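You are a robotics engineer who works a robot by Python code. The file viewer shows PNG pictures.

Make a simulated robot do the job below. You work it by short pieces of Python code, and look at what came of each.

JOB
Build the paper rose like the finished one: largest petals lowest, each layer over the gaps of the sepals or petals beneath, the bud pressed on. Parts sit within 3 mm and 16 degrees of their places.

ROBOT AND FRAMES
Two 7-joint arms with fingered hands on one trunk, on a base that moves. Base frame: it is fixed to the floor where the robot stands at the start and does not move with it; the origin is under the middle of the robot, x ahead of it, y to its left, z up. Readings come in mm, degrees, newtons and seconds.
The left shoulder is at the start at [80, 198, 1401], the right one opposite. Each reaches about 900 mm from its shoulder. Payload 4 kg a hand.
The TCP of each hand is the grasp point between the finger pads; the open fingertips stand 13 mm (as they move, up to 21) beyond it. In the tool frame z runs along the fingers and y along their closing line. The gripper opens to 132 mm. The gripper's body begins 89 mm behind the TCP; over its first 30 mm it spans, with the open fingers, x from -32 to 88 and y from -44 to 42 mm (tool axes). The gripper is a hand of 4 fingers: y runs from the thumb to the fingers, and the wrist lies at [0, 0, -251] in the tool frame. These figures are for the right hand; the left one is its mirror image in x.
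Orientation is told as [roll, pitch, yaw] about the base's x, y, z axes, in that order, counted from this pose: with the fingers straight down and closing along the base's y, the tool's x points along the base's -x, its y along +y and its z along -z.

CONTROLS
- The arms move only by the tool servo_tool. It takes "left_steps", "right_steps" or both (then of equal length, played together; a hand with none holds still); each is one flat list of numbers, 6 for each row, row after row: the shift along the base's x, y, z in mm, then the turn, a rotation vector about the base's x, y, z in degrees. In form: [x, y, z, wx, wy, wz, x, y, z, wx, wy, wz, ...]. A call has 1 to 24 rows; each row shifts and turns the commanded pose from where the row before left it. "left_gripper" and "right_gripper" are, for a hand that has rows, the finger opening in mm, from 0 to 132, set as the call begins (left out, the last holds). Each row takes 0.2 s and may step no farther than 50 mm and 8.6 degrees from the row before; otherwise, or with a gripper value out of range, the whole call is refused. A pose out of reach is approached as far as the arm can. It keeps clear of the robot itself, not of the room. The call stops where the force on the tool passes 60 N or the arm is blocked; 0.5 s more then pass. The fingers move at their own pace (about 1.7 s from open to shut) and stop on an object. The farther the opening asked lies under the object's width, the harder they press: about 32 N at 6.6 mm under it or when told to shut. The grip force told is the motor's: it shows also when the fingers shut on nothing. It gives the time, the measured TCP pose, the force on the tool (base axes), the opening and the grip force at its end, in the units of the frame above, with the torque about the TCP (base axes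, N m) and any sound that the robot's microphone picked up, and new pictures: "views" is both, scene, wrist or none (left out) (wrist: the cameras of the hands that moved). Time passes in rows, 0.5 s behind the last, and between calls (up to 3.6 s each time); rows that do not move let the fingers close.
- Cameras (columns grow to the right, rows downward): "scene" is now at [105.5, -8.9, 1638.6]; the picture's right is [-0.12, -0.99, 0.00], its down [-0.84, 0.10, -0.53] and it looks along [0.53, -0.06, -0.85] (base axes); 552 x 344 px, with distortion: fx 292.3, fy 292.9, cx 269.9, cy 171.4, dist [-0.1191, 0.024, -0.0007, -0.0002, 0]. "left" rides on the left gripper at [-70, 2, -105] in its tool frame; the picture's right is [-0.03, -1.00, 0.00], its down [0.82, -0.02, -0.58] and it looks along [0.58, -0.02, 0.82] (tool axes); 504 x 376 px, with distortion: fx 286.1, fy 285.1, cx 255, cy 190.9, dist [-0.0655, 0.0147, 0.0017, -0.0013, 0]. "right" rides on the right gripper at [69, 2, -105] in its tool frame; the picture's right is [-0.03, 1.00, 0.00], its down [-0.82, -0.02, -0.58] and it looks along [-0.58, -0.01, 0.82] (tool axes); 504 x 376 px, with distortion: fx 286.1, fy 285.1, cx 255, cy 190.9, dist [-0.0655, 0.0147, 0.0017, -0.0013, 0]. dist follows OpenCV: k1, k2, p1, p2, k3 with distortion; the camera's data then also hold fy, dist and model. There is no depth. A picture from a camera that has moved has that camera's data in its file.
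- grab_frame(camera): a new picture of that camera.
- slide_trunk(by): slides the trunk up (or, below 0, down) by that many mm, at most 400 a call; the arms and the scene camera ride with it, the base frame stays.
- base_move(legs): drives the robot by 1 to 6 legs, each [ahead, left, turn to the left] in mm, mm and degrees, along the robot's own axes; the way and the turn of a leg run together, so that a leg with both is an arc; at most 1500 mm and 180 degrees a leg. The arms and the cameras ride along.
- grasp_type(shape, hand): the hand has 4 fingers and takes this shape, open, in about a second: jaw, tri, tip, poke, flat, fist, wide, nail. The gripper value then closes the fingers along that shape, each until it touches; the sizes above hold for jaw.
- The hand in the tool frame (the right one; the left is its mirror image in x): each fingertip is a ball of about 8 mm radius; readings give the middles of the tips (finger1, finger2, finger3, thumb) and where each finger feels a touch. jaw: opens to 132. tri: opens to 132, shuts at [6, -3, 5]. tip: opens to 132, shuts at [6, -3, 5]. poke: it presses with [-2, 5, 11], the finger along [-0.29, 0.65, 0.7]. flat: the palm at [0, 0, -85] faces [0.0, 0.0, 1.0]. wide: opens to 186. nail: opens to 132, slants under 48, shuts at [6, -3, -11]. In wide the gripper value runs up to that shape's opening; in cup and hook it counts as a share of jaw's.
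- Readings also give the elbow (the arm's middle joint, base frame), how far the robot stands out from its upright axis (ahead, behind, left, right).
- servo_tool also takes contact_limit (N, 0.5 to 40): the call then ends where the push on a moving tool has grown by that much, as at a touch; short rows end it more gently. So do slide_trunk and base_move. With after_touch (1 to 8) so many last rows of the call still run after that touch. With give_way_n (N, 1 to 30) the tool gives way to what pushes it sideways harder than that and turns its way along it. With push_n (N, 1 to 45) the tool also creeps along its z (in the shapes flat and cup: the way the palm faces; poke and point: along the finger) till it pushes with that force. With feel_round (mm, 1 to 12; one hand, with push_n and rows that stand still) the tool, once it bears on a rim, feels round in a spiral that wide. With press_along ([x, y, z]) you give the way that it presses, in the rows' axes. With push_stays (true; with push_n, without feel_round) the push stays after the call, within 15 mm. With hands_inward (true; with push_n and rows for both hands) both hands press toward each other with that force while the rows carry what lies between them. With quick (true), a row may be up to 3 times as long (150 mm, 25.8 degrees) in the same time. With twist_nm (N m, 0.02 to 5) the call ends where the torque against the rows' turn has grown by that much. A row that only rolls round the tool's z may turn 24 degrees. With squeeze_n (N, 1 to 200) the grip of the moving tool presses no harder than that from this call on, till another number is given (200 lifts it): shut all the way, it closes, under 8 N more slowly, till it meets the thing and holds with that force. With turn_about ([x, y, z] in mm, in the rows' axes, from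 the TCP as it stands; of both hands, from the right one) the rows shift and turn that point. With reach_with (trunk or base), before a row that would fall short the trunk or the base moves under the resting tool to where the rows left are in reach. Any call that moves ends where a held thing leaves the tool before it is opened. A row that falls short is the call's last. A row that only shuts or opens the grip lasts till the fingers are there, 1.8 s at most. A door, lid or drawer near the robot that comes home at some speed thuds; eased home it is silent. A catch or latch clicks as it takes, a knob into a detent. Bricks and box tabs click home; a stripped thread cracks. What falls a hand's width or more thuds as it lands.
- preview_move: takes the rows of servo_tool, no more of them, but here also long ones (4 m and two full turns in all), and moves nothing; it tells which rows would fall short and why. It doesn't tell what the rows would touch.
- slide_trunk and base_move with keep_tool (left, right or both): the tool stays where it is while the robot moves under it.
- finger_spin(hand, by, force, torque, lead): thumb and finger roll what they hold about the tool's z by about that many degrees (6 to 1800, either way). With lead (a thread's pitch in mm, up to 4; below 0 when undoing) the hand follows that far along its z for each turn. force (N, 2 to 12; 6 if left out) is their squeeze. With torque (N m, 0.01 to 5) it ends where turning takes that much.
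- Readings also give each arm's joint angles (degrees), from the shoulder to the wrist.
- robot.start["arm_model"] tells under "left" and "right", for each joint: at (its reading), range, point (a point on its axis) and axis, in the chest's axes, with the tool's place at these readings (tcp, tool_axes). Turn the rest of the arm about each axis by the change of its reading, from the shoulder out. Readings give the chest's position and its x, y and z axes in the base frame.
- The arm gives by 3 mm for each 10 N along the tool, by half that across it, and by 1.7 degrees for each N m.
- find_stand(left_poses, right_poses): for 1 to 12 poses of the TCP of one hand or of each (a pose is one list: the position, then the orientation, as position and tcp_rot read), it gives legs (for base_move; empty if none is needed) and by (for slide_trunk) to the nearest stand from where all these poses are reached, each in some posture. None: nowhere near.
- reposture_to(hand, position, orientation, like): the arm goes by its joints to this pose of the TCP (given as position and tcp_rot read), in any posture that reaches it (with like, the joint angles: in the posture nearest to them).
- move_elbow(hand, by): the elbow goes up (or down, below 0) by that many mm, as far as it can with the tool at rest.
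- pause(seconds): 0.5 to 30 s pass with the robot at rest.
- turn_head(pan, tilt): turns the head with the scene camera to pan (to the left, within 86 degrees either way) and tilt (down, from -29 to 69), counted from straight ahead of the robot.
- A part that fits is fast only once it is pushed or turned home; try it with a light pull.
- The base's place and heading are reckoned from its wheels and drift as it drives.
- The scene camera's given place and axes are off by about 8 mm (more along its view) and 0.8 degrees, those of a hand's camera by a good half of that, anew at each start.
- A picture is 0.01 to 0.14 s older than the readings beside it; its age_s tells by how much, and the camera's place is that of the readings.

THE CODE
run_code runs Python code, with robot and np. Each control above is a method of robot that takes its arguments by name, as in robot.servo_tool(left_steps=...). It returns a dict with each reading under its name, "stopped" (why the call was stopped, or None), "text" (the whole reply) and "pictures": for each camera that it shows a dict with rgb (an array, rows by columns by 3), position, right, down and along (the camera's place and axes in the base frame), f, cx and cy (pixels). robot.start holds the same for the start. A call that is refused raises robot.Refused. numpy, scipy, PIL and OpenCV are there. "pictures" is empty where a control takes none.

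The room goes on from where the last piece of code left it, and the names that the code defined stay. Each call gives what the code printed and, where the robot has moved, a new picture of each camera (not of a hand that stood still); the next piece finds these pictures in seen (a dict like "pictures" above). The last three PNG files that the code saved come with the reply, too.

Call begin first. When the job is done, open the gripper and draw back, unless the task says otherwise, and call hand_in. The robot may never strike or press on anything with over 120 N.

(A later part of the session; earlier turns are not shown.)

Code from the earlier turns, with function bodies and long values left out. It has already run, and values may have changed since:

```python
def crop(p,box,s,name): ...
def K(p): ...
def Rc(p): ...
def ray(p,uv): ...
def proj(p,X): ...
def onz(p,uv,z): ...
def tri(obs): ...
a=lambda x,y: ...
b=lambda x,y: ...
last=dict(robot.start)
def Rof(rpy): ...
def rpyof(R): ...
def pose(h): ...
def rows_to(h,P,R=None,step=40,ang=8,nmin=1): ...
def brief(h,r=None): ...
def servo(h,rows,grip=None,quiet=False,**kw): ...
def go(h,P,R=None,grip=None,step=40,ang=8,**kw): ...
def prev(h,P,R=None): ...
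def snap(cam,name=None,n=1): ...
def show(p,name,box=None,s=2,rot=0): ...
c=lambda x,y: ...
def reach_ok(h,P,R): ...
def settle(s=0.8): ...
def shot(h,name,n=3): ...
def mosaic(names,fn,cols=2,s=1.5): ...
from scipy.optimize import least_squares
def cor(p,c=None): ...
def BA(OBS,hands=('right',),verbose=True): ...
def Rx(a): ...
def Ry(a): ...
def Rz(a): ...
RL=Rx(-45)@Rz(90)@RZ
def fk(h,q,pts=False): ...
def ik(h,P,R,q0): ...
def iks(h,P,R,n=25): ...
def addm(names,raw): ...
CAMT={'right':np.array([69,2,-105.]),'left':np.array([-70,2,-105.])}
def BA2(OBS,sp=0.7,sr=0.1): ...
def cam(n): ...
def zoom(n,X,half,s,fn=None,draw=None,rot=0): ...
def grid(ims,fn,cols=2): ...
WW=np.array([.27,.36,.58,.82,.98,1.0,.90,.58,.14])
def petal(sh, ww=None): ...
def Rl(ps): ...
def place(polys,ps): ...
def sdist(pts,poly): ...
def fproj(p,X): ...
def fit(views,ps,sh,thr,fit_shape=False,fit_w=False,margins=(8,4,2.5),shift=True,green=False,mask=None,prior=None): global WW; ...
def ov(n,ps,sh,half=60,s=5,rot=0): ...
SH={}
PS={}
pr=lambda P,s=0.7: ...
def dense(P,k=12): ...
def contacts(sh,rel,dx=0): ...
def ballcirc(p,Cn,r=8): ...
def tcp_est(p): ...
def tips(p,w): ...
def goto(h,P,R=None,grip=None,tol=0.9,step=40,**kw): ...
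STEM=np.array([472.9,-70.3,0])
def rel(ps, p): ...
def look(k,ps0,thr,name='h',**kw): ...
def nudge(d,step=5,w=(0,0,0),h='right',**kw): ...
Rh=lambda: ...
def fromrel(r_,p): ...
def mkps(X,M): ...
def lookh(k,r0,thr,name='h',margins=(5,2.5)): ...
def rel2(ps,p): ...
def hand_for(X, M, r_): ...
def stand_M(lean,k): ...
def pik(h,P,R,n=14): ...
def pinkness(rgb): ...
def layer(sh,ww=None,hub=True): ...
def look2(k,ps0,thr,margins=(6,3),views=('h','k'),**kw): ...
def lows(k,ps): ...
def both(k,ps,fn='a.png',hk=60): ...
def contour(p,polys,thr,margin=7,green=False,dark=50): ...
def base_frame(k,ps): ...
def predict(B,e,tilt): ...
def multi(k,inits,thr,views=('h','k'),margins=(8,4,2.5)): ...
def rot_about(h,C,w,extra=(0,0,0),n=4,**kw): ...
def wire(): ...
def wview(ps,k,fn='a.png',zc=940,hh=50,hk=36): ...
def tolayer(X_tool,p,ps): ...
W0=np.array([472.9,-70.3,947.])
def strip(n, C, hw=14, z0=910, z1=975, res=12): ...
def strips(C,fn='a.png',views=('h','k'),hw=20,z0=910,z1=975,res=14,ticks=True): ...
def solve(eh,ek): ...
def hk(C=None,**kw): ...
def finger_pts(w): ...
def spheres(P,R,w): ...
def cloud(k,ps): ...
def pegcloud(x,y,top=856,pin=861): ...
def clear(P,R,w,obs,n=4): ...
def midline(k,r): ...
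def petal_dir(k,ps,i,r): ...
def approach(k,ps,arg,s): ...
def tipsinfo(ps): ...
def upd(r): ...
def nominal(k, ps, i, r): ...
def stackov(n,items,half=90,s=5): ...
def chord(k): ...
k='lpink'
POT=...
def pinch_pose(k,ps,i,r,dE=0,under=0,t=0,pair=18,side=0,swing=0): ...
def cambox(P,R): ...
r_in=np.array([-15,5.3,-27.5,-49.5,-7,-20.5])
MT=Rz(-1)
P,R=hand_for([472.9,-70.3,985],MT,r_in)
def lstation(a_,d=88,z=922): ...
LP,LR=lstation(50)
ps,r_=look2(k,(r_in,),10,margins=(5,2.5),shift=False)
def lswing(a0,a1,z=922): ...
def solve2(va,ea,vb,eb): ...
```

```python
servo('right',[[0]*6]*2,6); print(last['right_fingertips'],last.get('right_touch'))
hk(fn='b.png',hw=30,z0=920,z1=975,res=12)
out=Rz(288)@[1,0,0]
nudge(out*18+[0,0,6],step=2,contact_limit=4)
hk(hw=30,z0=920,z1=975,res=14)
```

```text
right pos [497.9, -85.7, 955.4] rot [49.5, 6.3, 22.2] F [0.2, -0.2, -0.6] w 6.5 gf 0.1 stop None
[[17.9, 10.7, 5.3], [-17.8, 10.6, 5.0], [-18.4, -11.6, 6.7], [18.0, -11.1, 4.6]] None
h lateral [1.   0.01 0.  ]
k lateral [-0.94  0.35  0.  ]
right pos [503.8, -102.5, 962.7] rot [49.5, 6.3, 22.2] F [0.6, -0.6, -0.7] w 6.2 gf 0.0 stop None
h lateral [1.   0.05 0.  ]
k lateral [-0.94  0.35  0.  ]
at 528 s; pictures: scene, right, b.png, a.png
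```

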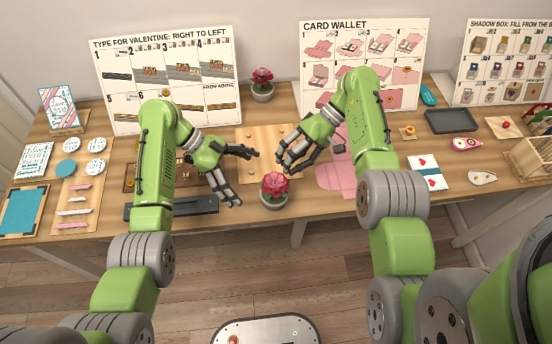

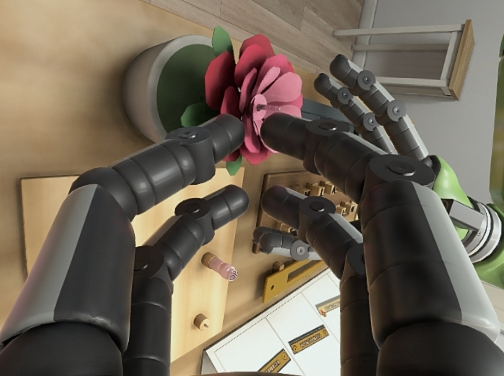

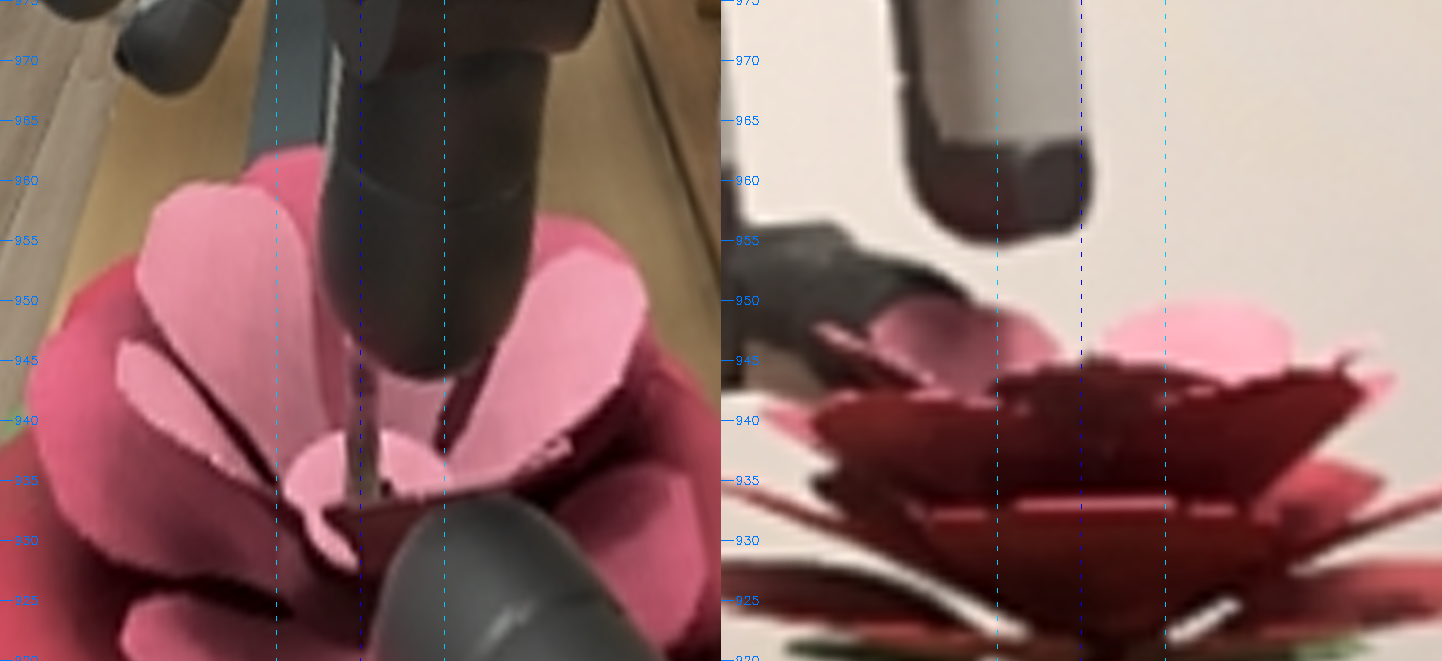

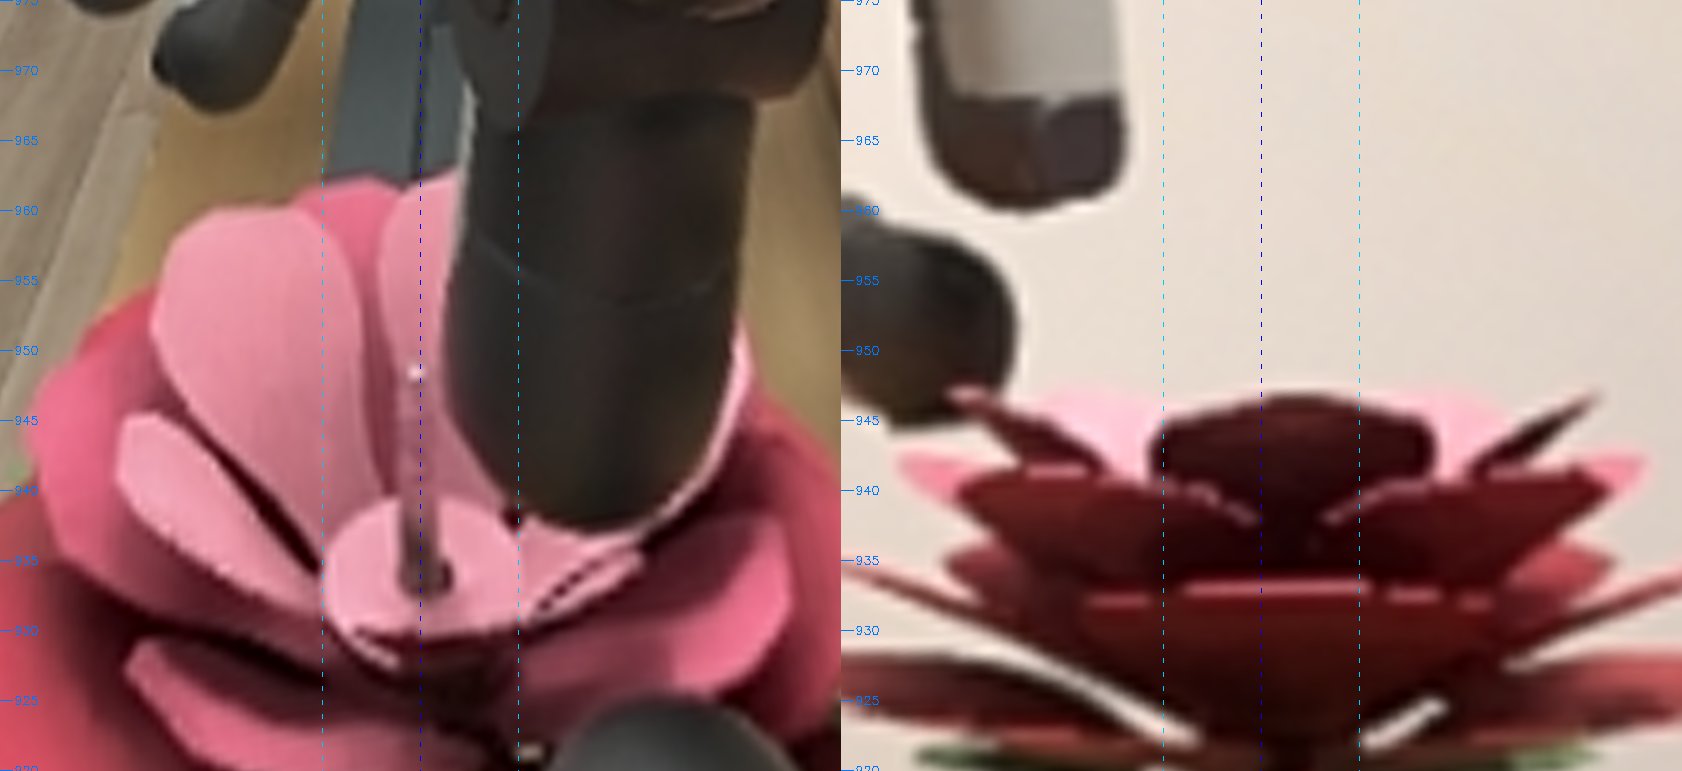

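```python
nudge(out*8+[0,0,12],step=6,quiet=True); nudge([0,0,40],step=15)
go('left',[520,70,945],RL,quiet=True)
TOP=([495,-70,1005],[0,0,0])
if reach_ok('right',*TOP): go('right',*TOP,grip=80,step=20,ang=6)
p=shot('right','top4',3); METRIC='ratio'
p1,_=fit(['top4'],[472.9,-70.3,921,0,0,-37],SH['big'],22,margins=(4,2),shift=False); METRIC='lab'
grid([zoom('top4',[472.9,-70.3,930],85,5),stackov('top4',[('big',p1),('fallen',np.array([*p1[:2],p1[2]+4,0,0,-2])),('pink',np.array([*p1[:2],p1[2]+8,0,0,35])),('lpink',np.array([*p1[:2],p1[2]+12,0,0,-1]))],85)],'b.png')
k='small'; arg=dict(i=3,r=14.8,dE=chord(k)-midline(k,14.8)[1]-2,under=2.0); print(arg)
POT=np.vstack([POT,[[472.9+23*np.cos(a_),-70.3+23*np.sin(a_),949] for a_ in np.linspace(0,6.28,40)]])
OB={'self':cloud(k,PS[k]),'pot':POT,'peg':pegcloud(*PS[k][:2],855,861),'peg3':pegcloud(*PS['pink'][:2],855,861),'bud':pegcloud(626.7,-15.5,884,884)}
P,R=pinch_pose(k,PS[k],**arg); dv=petal_dir(k,PS[k],3,14.8); print(P.round(1),rpyof(R).round(1),'cam',(P+R@CAMT['right']).round(0))
for s in (22,12,6,0): print(s,clear(P+dv*s,R,10,OB))
P1=P+dv*20
if reach_ok('right',[615,-150,990],R):
    go('right',[615,-150,1000],R,grip=10,step=20,ang=6)
    if reach_ok('right',P,R): goto('right',P1,R,step=12)
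LP=[590,-5,925];LR=Rz(20)@RL
if reach_ok('left',LP,LR): go('left',[580,50,940],LR,step=20,quiet=True); go('left',LP,LR,step=20)
ps,r_=look2(k,PS[k],4,margins=(5,2.5),shift=False); print((ps-PS[k]).round(1)); both(k,ps,hk=36)
```

```text
right pos [506.7, -109.3, 1014.4] rot [49.5, 6.3, 22.2] F [0.2, 0.2, 0.0] w 6.2 gf 0.0 stop None
right pos [494.6, -72.0, 1005.6] rot [0.2, 0.1, -0.2] F [0.3, -0.5, -0.2] w 79.6 gf 0.1 stop None
pose [472.8 -70.  918.8  -0.5   0.7 -37.3] shape [38.   6.3 14.7  0.3  1.1] n [376] med 0.25
{'i': 3, 'r': 14.8, 'dE': np.float64(4.935089434961178), 'under': 2.0}
[ 630.9 -149.7  875.3] [ 41.3  -0.1 -58. ] cam [ 537. -127.  955.]
22 [(('Bund0', 'self'), 13.4), (('Btop0', 'self'), 14.2), (('Bundn', 'self'), 14.5), (('Btopn', 'self'), 15.7)]
12 [(('Bund0', 'self'), 5.7), (('Btop0', 'self'), 8.4), (('Bundn', 'self'), 10.2), (('Btopn', 'self'), 13.2)]
6 [(('Bund0', 'self'), 3.0), (('Btop0', 'self'), 7.1), (('Bundn', 'self'), 10.5), (('Bund0', 'floor'), 12.3)]
0 [(('Bund0', 'self'), 3.0), (('Btop0', 'self'), 6.8), (('Bund0', 'floor'), 8.1), (('Bund1', 'floor'), 8.1)]
right pos [616.7, -149.9, 998.2] rot [41.2, -0.2, -58.0] F [0.2, 0.5, 0.3] w 8.6 gf 0.0 stop None
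right pos [620.4, -156.8, 887.1] rot [41.1, -0.1, -57.9] F [-0.2, 0.3, -0.1] w 8.6 gf 0.1 stop None
left pos [589.3, -4.8, 925.1] rot [-0.3, 44.6, 109.8] F [-0.5, -0.4, 0.2] w 131.9 gf 0.1 stop None
pose [ 636.3 -124.6  860.5    1.2    0.3   -3.7] shape [18.2 13.8  7.6  0.2  1.1] n [229, 86] med 0.6
rel [-19.5   5.  -41.1 -40.8   1.5  53.9]
[0.9 1.2 1.2 1.3 0.2 0.3]
at 545 s; pictures: scene, right, left, b.png, a.png
```

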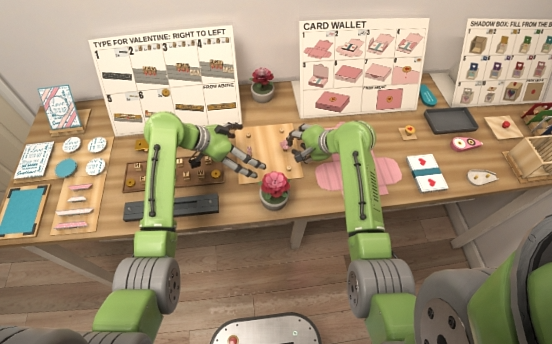

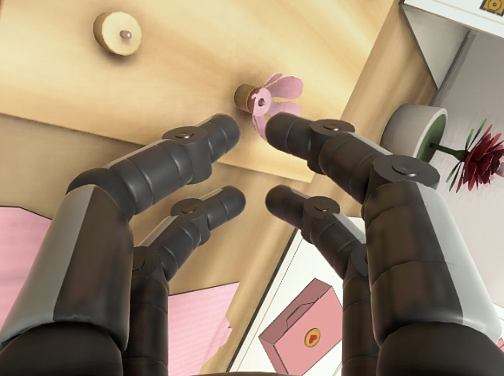

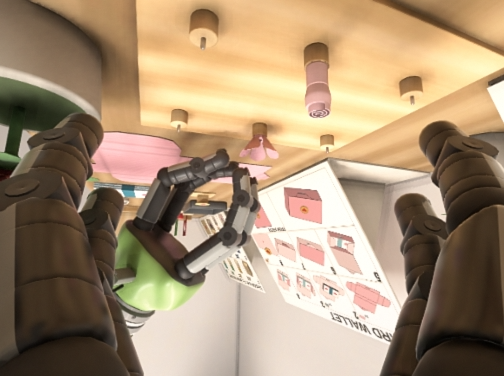

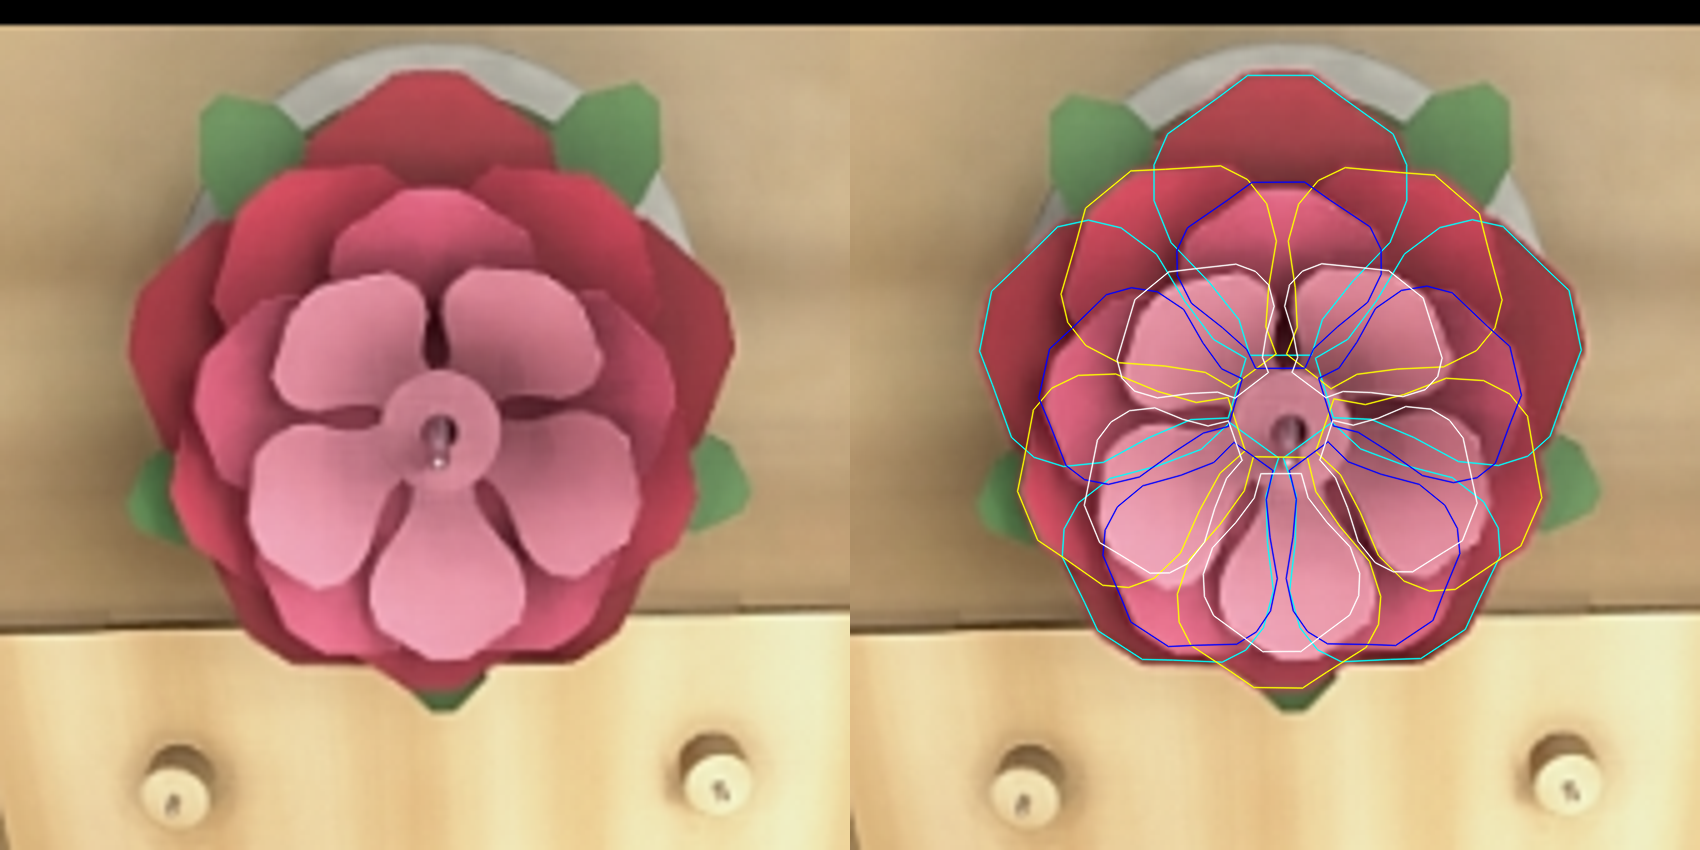

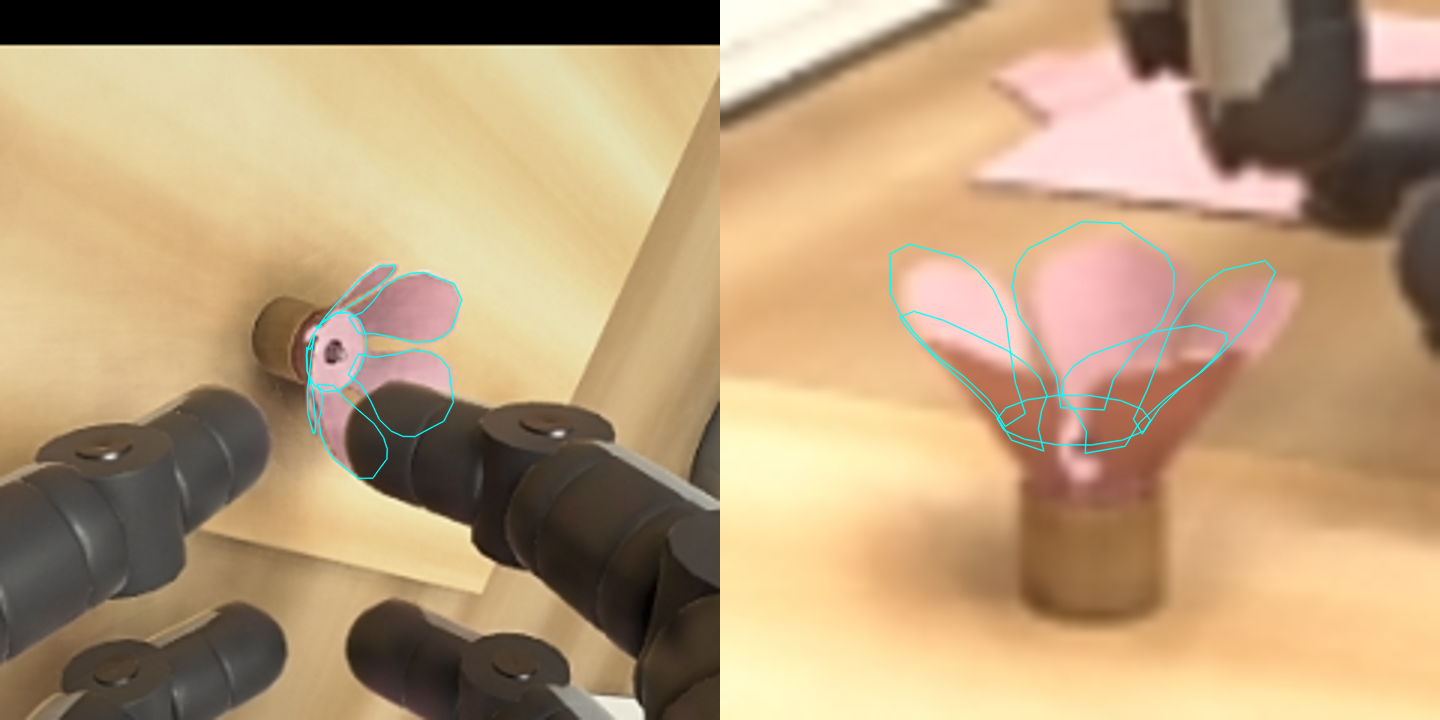

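```python
shot('right','h',2)
nudge(approach(k,ps,arg,8),step=3,contact_limit=3)
ps,r_=look2(k,ps,4,margins=(5,2.5),shift=False)
print(ps.round(1)); tipsinfo(ps); both(k,ps,hk=36)
```

```text
move [ 6.7  5.2 -6.7]
right pos [625.7, -152.3, 882.3] rot [41.2, -0.2, -57.9] F [0.3, -0.4, 0.9] w 8.6 gf 0.0 stop None
pose [ 636.2 -124.1  860.4    0.9   -0.5   -3.8] shape [18.2 13.8  7.6  0.2  1.1] n [240, 85] med 0.58
rel [-18.3   4.4 -31.5 -40.3   0.9  53.8]
[ 636.2 -124.1  860.4    0.9   -0.5   -3.8]
[(3, array([ 9.8, -0.3, 25.4])), (3, array([29.6, -0.1,  8.2]))] None
at 549 s; pictures: scene, right, a.png
```

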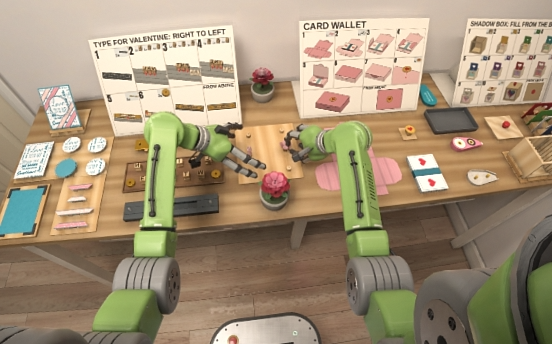

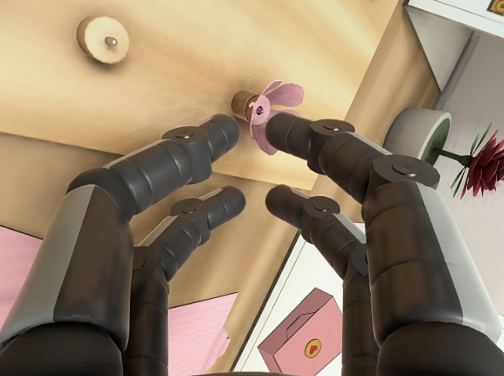

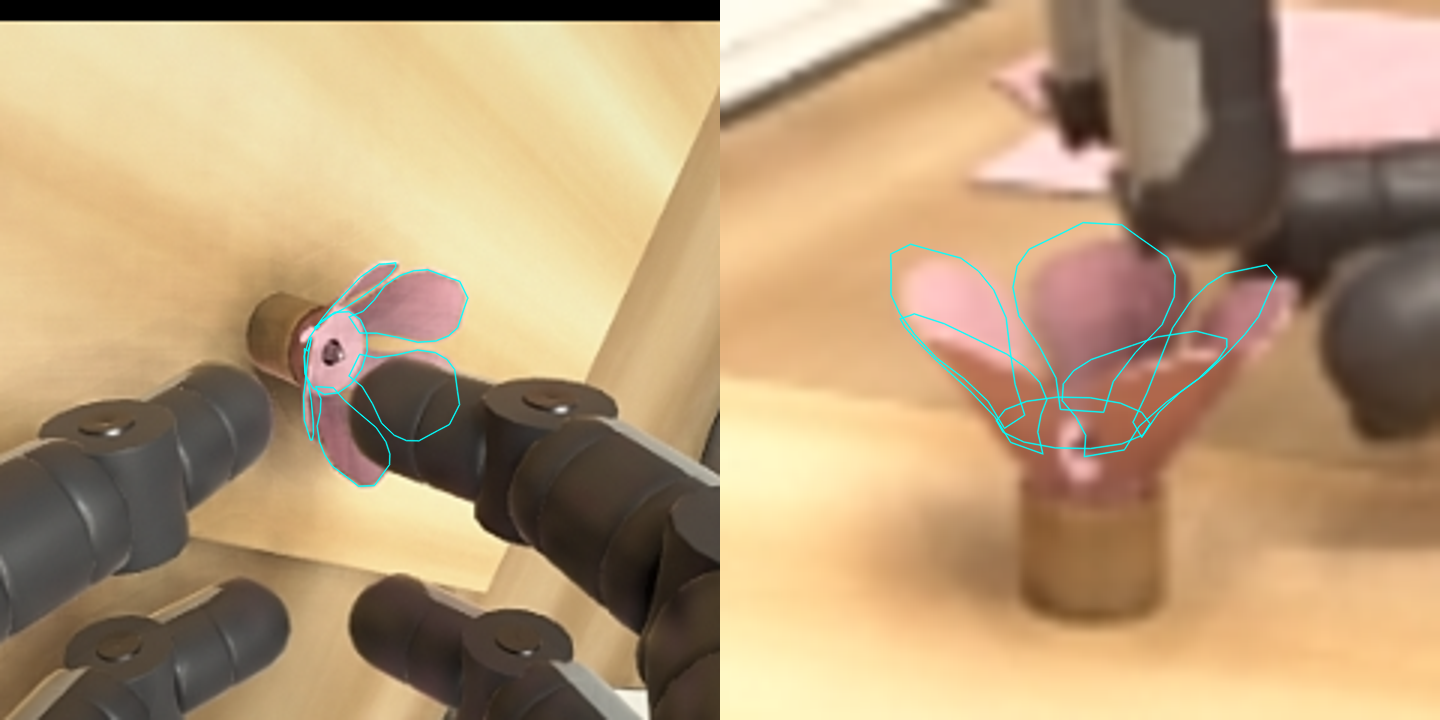

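```python
nudge(approach(k,ps,arg,0),step=2,contact_limit=3)
ps,r_=look2(k,ps,4,margins=(4,2.5),shift=False)
print(ps.round(1)); tipsinfo(ps); both(k,ps,hk=36)
```

```text
move [ 6.1  3.8 -5.4]
right pos [632.3, -147.8, 875.8] rot [41.3, -0.3, -58.0] F [0.1, -0.4, 0.0] w 8.6 gf 0.0 stop None
pose [ 635.7 -124.2  860.9   -0.9    0.8   -3.6] shape [18.2 13.8  7.6  0.2  1.1] n [200, 66] med 0.5
rel [-17.8   1.5 -21.1 -42.4  -0.3  54.5]
[ 635.7 -124.2  860.9   -0.9    0.8   -3.6]
[(3, array([ 1.6, -0.4, 19.3])), (3, array([20.8, -0.6,  1.4]))] None
at 552 s; pictures: scene, right, a.png
```

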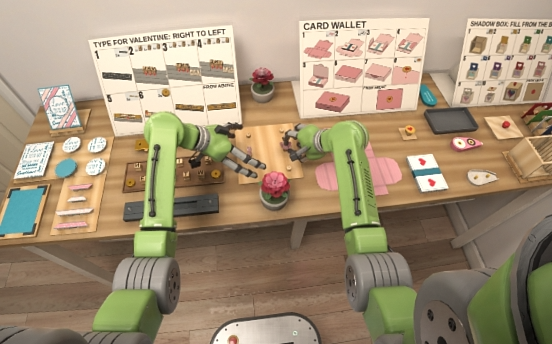

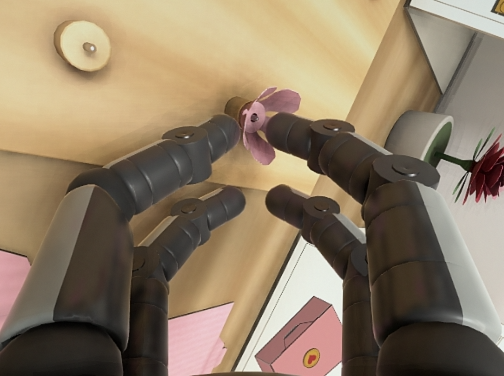

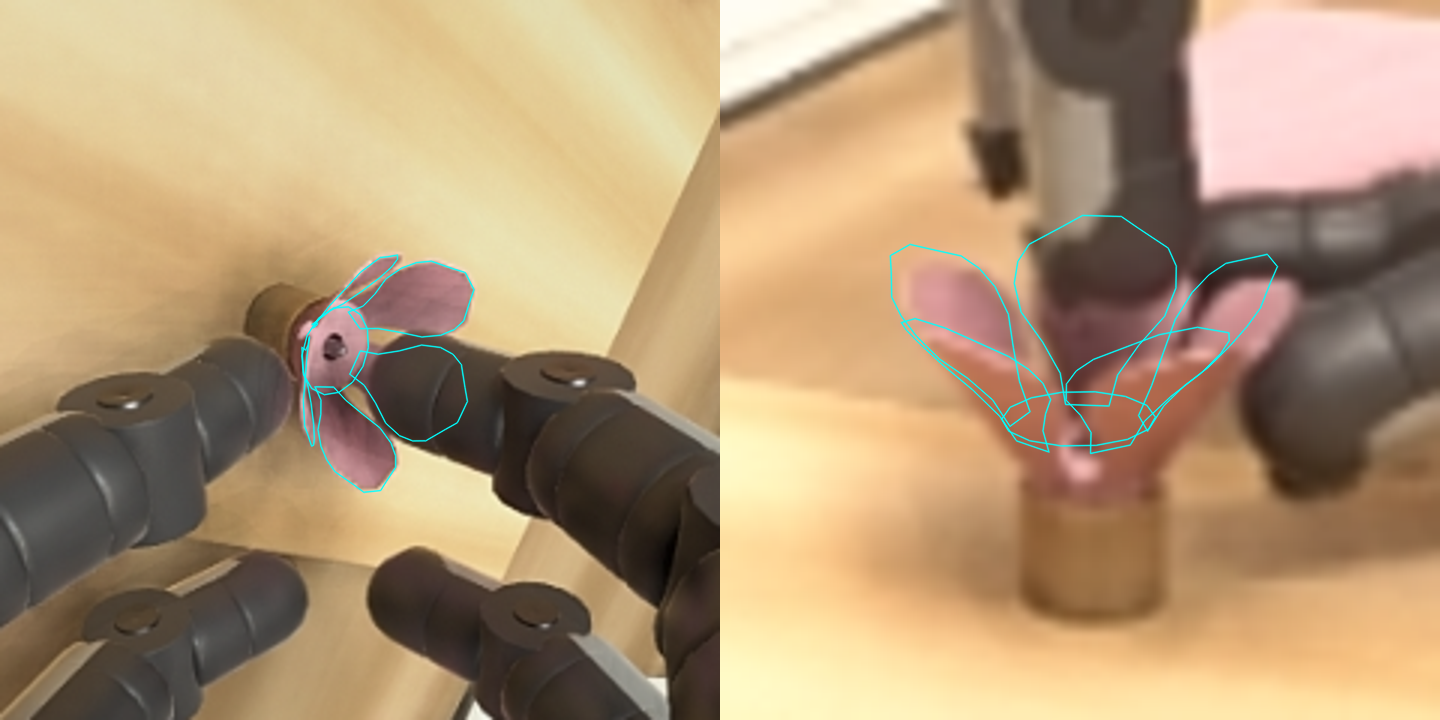

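```python
servo('right',[[0]*6]*6,0,squeeze_n=3); settle(1); brief('right')
ps,r_=look2(k,ps,4,margins=(5,2.5),shift=False)
print(ps.round(1)); tipsinfo(ps); both(k,ps,hk=36)
```

```text
right pos [632.2, -147.9, 875.8] rot [41.2, -0.2, -57.9] F [0.1, 0.3, 0.0] w 0.0 gf 2.9 stop None
right pos [632.2, -147.9, 875.8] rot [41.2, -0.2, -57.9] F [-0.4, 0.2, 0.2] w 0.0 gf 2.7 stop None
pose [ 636.2 -123.2  863.1   -8.5   -1.9   -5.8] shape [18.2 13.8  7.6  0.2  1.1] n [103, 70] med 0.63
rel [-18.3   3.7 -20.1 -43.8  -8.9  55.2]
[ 636.2 -123.2  863.1   -8.5   -1.9   -5.8]
[(3, array([ 7.6,  3.2, 13. ])), (3, array([17.9,  1.8,  3.8]))] [[18.0, 0.5, 3.7], None, None, [17.6, -1.5, 5.6]]
at 556 s; pictures: scene, right, a.png
```

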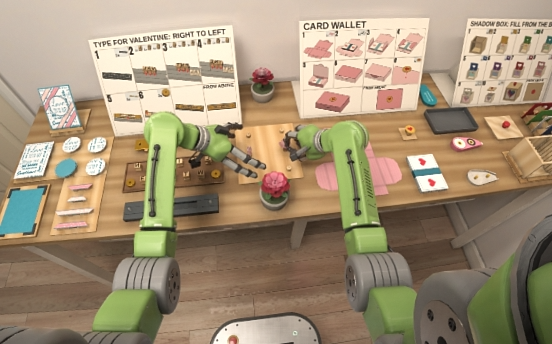

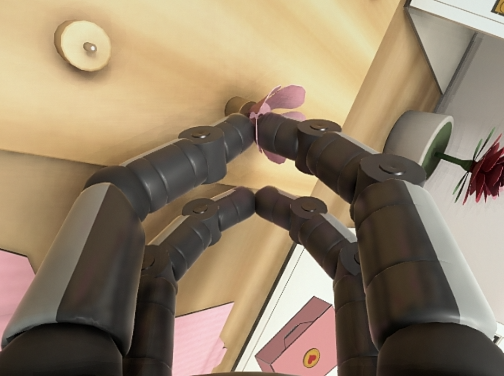

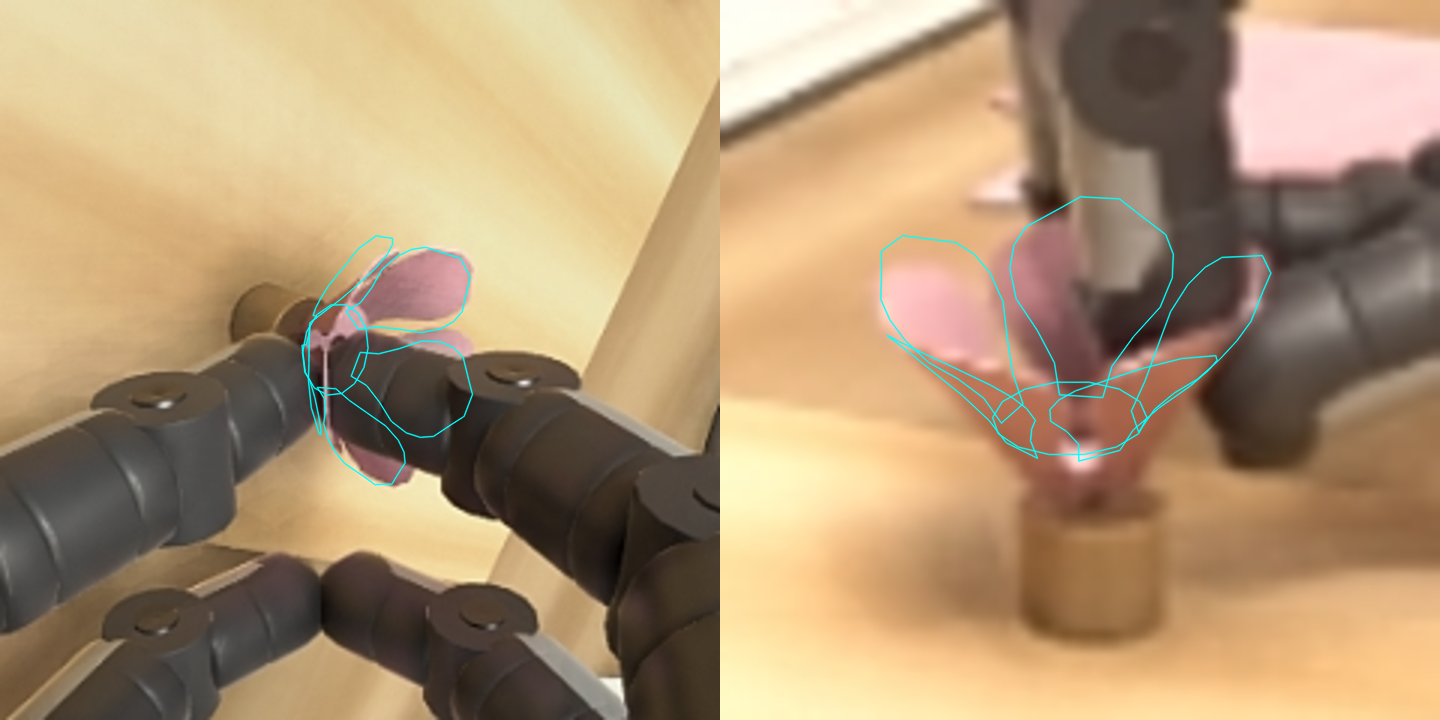

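```python
r=nudge([0,0,9],step=1.5,contact_limit=3)
if not r['stopped']:
    r=nudge([0,0,18],step=4)
ps,r_in=look2(k,(r_,),4,margins=(7,4,2.5),shift=False)
print(ps.round(1)); tipsinfo(ps); both(k,ps,hk=36)
```

```text
right pos [631.6, -148.3, 884.9] rot [41.2, -0.2, -58.0] F [-1.0, -0.8, 1.9] w 0.0 gf 2.6 stop None
right pos [631.7, -148.0, 903.7] rot [41.2, -0.2, -58.0] F [1.0, 0.7, 0.5] w 0.0 gf 2.8 stop None
pose [ 639.1 -123.1  891.7   -2.    -4.8    4.7] shape [18.2 13.8  7.6  0.2  1.1] n [143, 43] med 0.42
rel [-17.3   7.3 -21.1 -38.1  -4.4  64.2]
[ 639.1 -123.1  891.7   -2.    -4.8    4.7]
[(3, array([ 9.7, -0.6, 12.5])), (3, array([20.6, -3.3,  4.3]))] [[17.9, 0.9, 4.8], None, None, [18.5, 0.3, 5.2]]
at 561 s; pictures: scene, right, a.png
```

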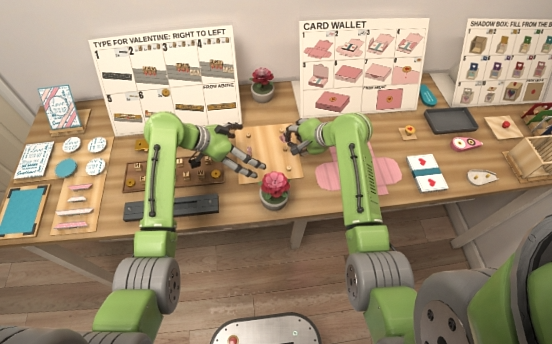

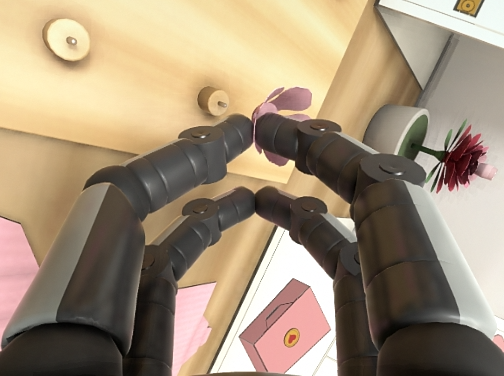

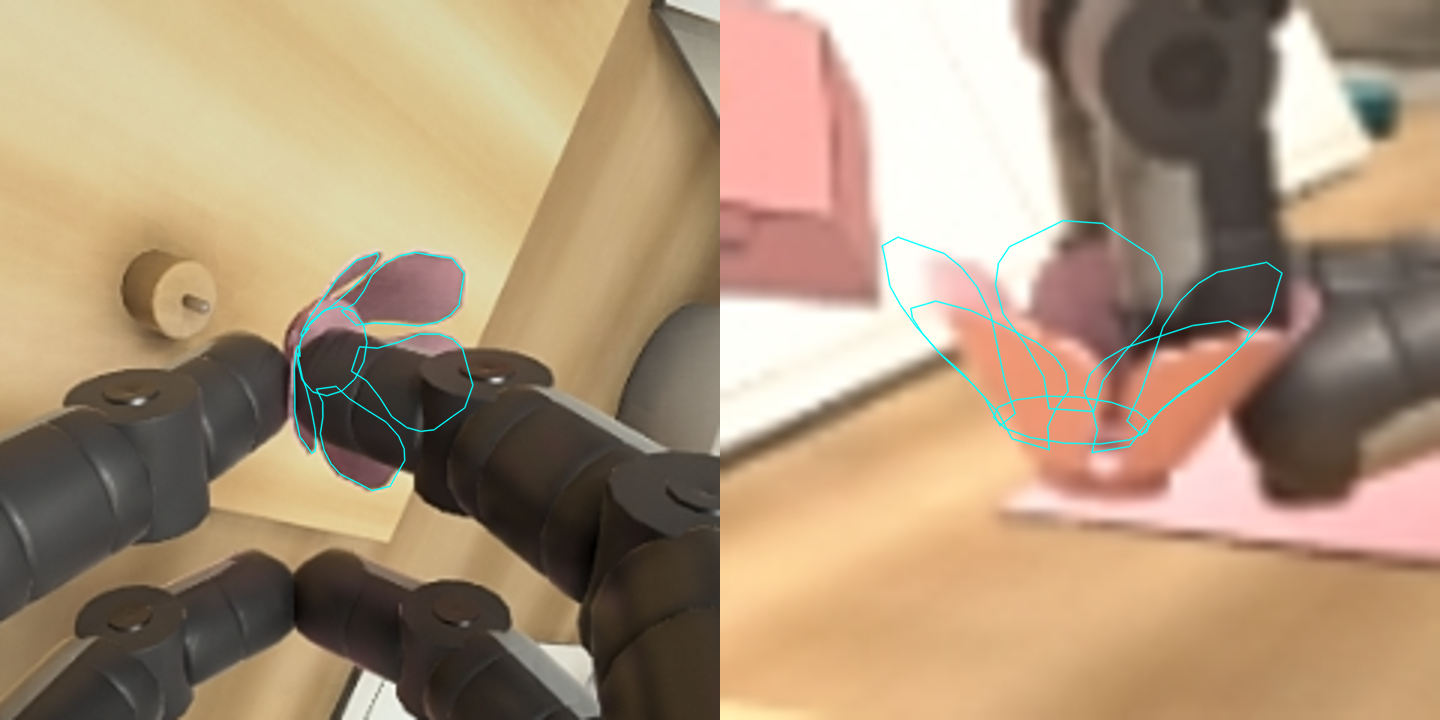

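```python
p=pose('right'); 
go('right',[p[0][0],p[0][1],960],None,step=15)
go('left',[560,60,960],Rz(10)@RL,step=20)
ps,r2=look2(k,(r_in,),4,margins=(5,2.5),views=('h',),shift=False)
MT=Rz(36)
P,R=hand_for([472.9,-70.3,985],MT,r_in); print(P.round(1),np.round(rpyof(R),1),reach_ok('right',P,R))
P,R=hand_for([472.9,-70.3,946],MT,r_in); print(P.round(1),np.round(rpyof(R),1),reach_ok('right',P,R))
ov('h',ps,SH[k],60,8).save('a.png')
```

```text
right pos [632.7, -147.7, 960.7] rot [41.2, -0.3, -58.0] F [-0.2, -0.4, 0.5] w 0.0 gf 2.9 stop None
left pos [560.9, 60.2, 960.3] rot [0.1, 45.1, 100.1] F [-0.1, 0.4, 0.3] w 131.9 gf 0.0 stop None
pose [ 644.3 -121.6  946.2   -3.1   -6.1    4. ] shape [18.2 13.8  7.6  0.2  1.1] n [108] med 0.2
rel [-15.6   8.7 -25.8 -37.6  -6.1  64.1]
[480.6 -95.2 995.7] [ 38.2   4.1 -26.8] True
[480.6 -95.2 956.7] [ 38.2   4.1 -26.8] True
at 564 s; pictures: scene, right, left, a.png
```

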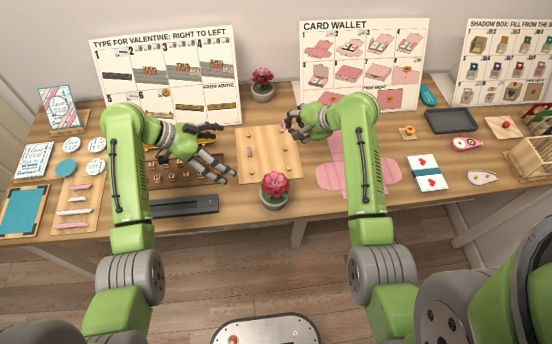

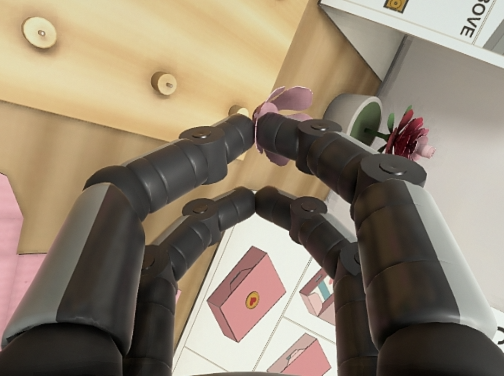

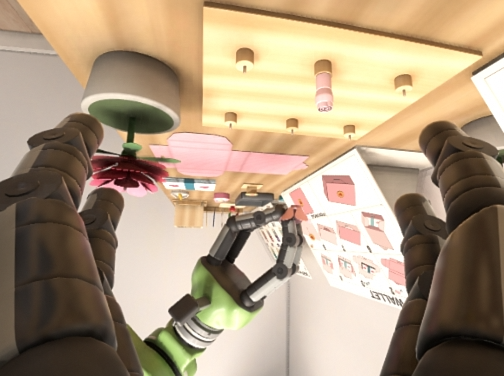

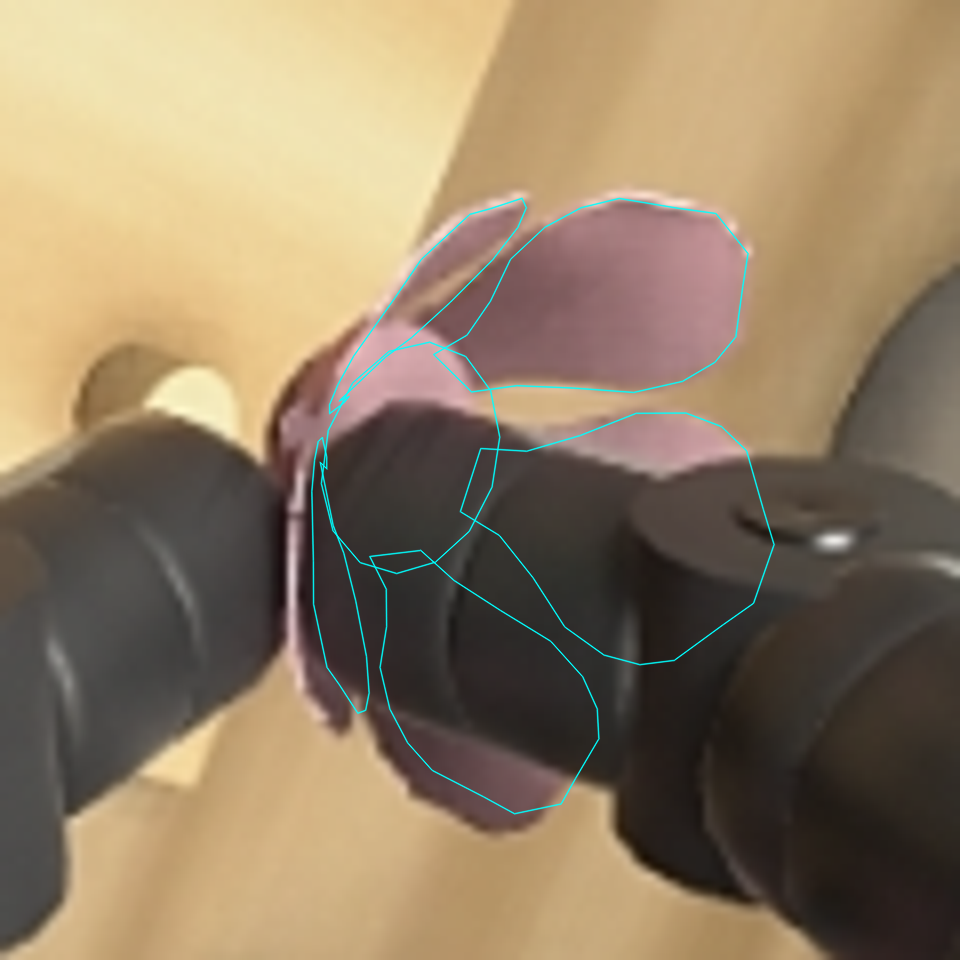

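```python
p=cam('h'); 
polys=place(layer(SH[k],WW),ps)
print(len(polys))
def zorig(n,X,half): 
    u=proj(cam(n),X)[0]; return np.array([int(round(u[0]))-half,int(round(u[1]))-half])
for X in (ps[:3],ps[:3]+[0,0,5]):
    o=zorig('h',X,60)
    print([((fproj(p,P).mean(0)-o+.5)*8).round() for P in polys])
```

```text
8
[array([704., 555.]), array([675., 329.]), array([487., 337.]), array([407., 590.]), array([549., 711.]), array([484., 483.]), array([460., 476.]), array([436., 469.])]
[array([648., 531.]), array([619., 305.]), array([431., 313.]), array([351., 566.]), array([493., 687.]), array([428., 459.]), array([404., 452.]), array([380., 445.])]
at 564 s; pictures: none, as the robot has not moved
```

```python
o=zorig('h',ps[:3]+[0,0,6],60)
def unz(pts,o,s): return (np.array(pts,float)+.5)/s-.5+o
MP={1:[(520,385),(620,393),(690,378),(735,340),(752,255),(722,208),(625,190),(550,220),(510,258)],
    2:[(525,193),(465,213),(420,255),(375,315),(527,215),(490,262)],
    0:[(535,428),(630,411),(690,411),(745,450)],
    4:[(370,720),(385,760),(410,795),(490,833),(545,820),(565,785)],
    3:[(295,470),(289,580),(300,690),(338,735),(352,715)]}
MPu={i:unz(v,o,8) for i,v in MP.items()}
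def mfit(items,ps0,sh,extra=None):
    def f(x):
        polys=place(layer(sh,WW),x); res=[]
        for n,M in items:
            for i,pts in M.items(): res.append(sdist(pts,fproj(cam(n),polys[i])))
        if extra is not None: res.append(extra(x))
        return np.concatenate(res)
    s=least_squares(f,ps0,loss='soft_l1',f_scale=0.5,x_scale='jac'); print(s.x.round(1),'rms',np.sqrt(np.mean(s.fun**2)).round(2)); return s.x
ps2=mfit([('h',MPu)],ps,SH[k])
r_m=rel2(ps2,cam('h')); print(r_m.round(1)); tipsinfo(ps2)
ov('h',ps2,SH[k],60,8).save('a.png')
```

```text
[ 638.3 -122.   950.6   -0.4   -4.5    4.7] rms 0.54
[-19.7   6.7 -20.1 -37.6  -2.7  63.6]
[(3, array([ 8.3,  0.3, 11.2])), (3, array([19.2, -2.7,  3.1]))] [[18.2, 1.4, 5.0], None, None, [17.6, 0.0, 5.8]]
at 564 s; pictures: a.png
```

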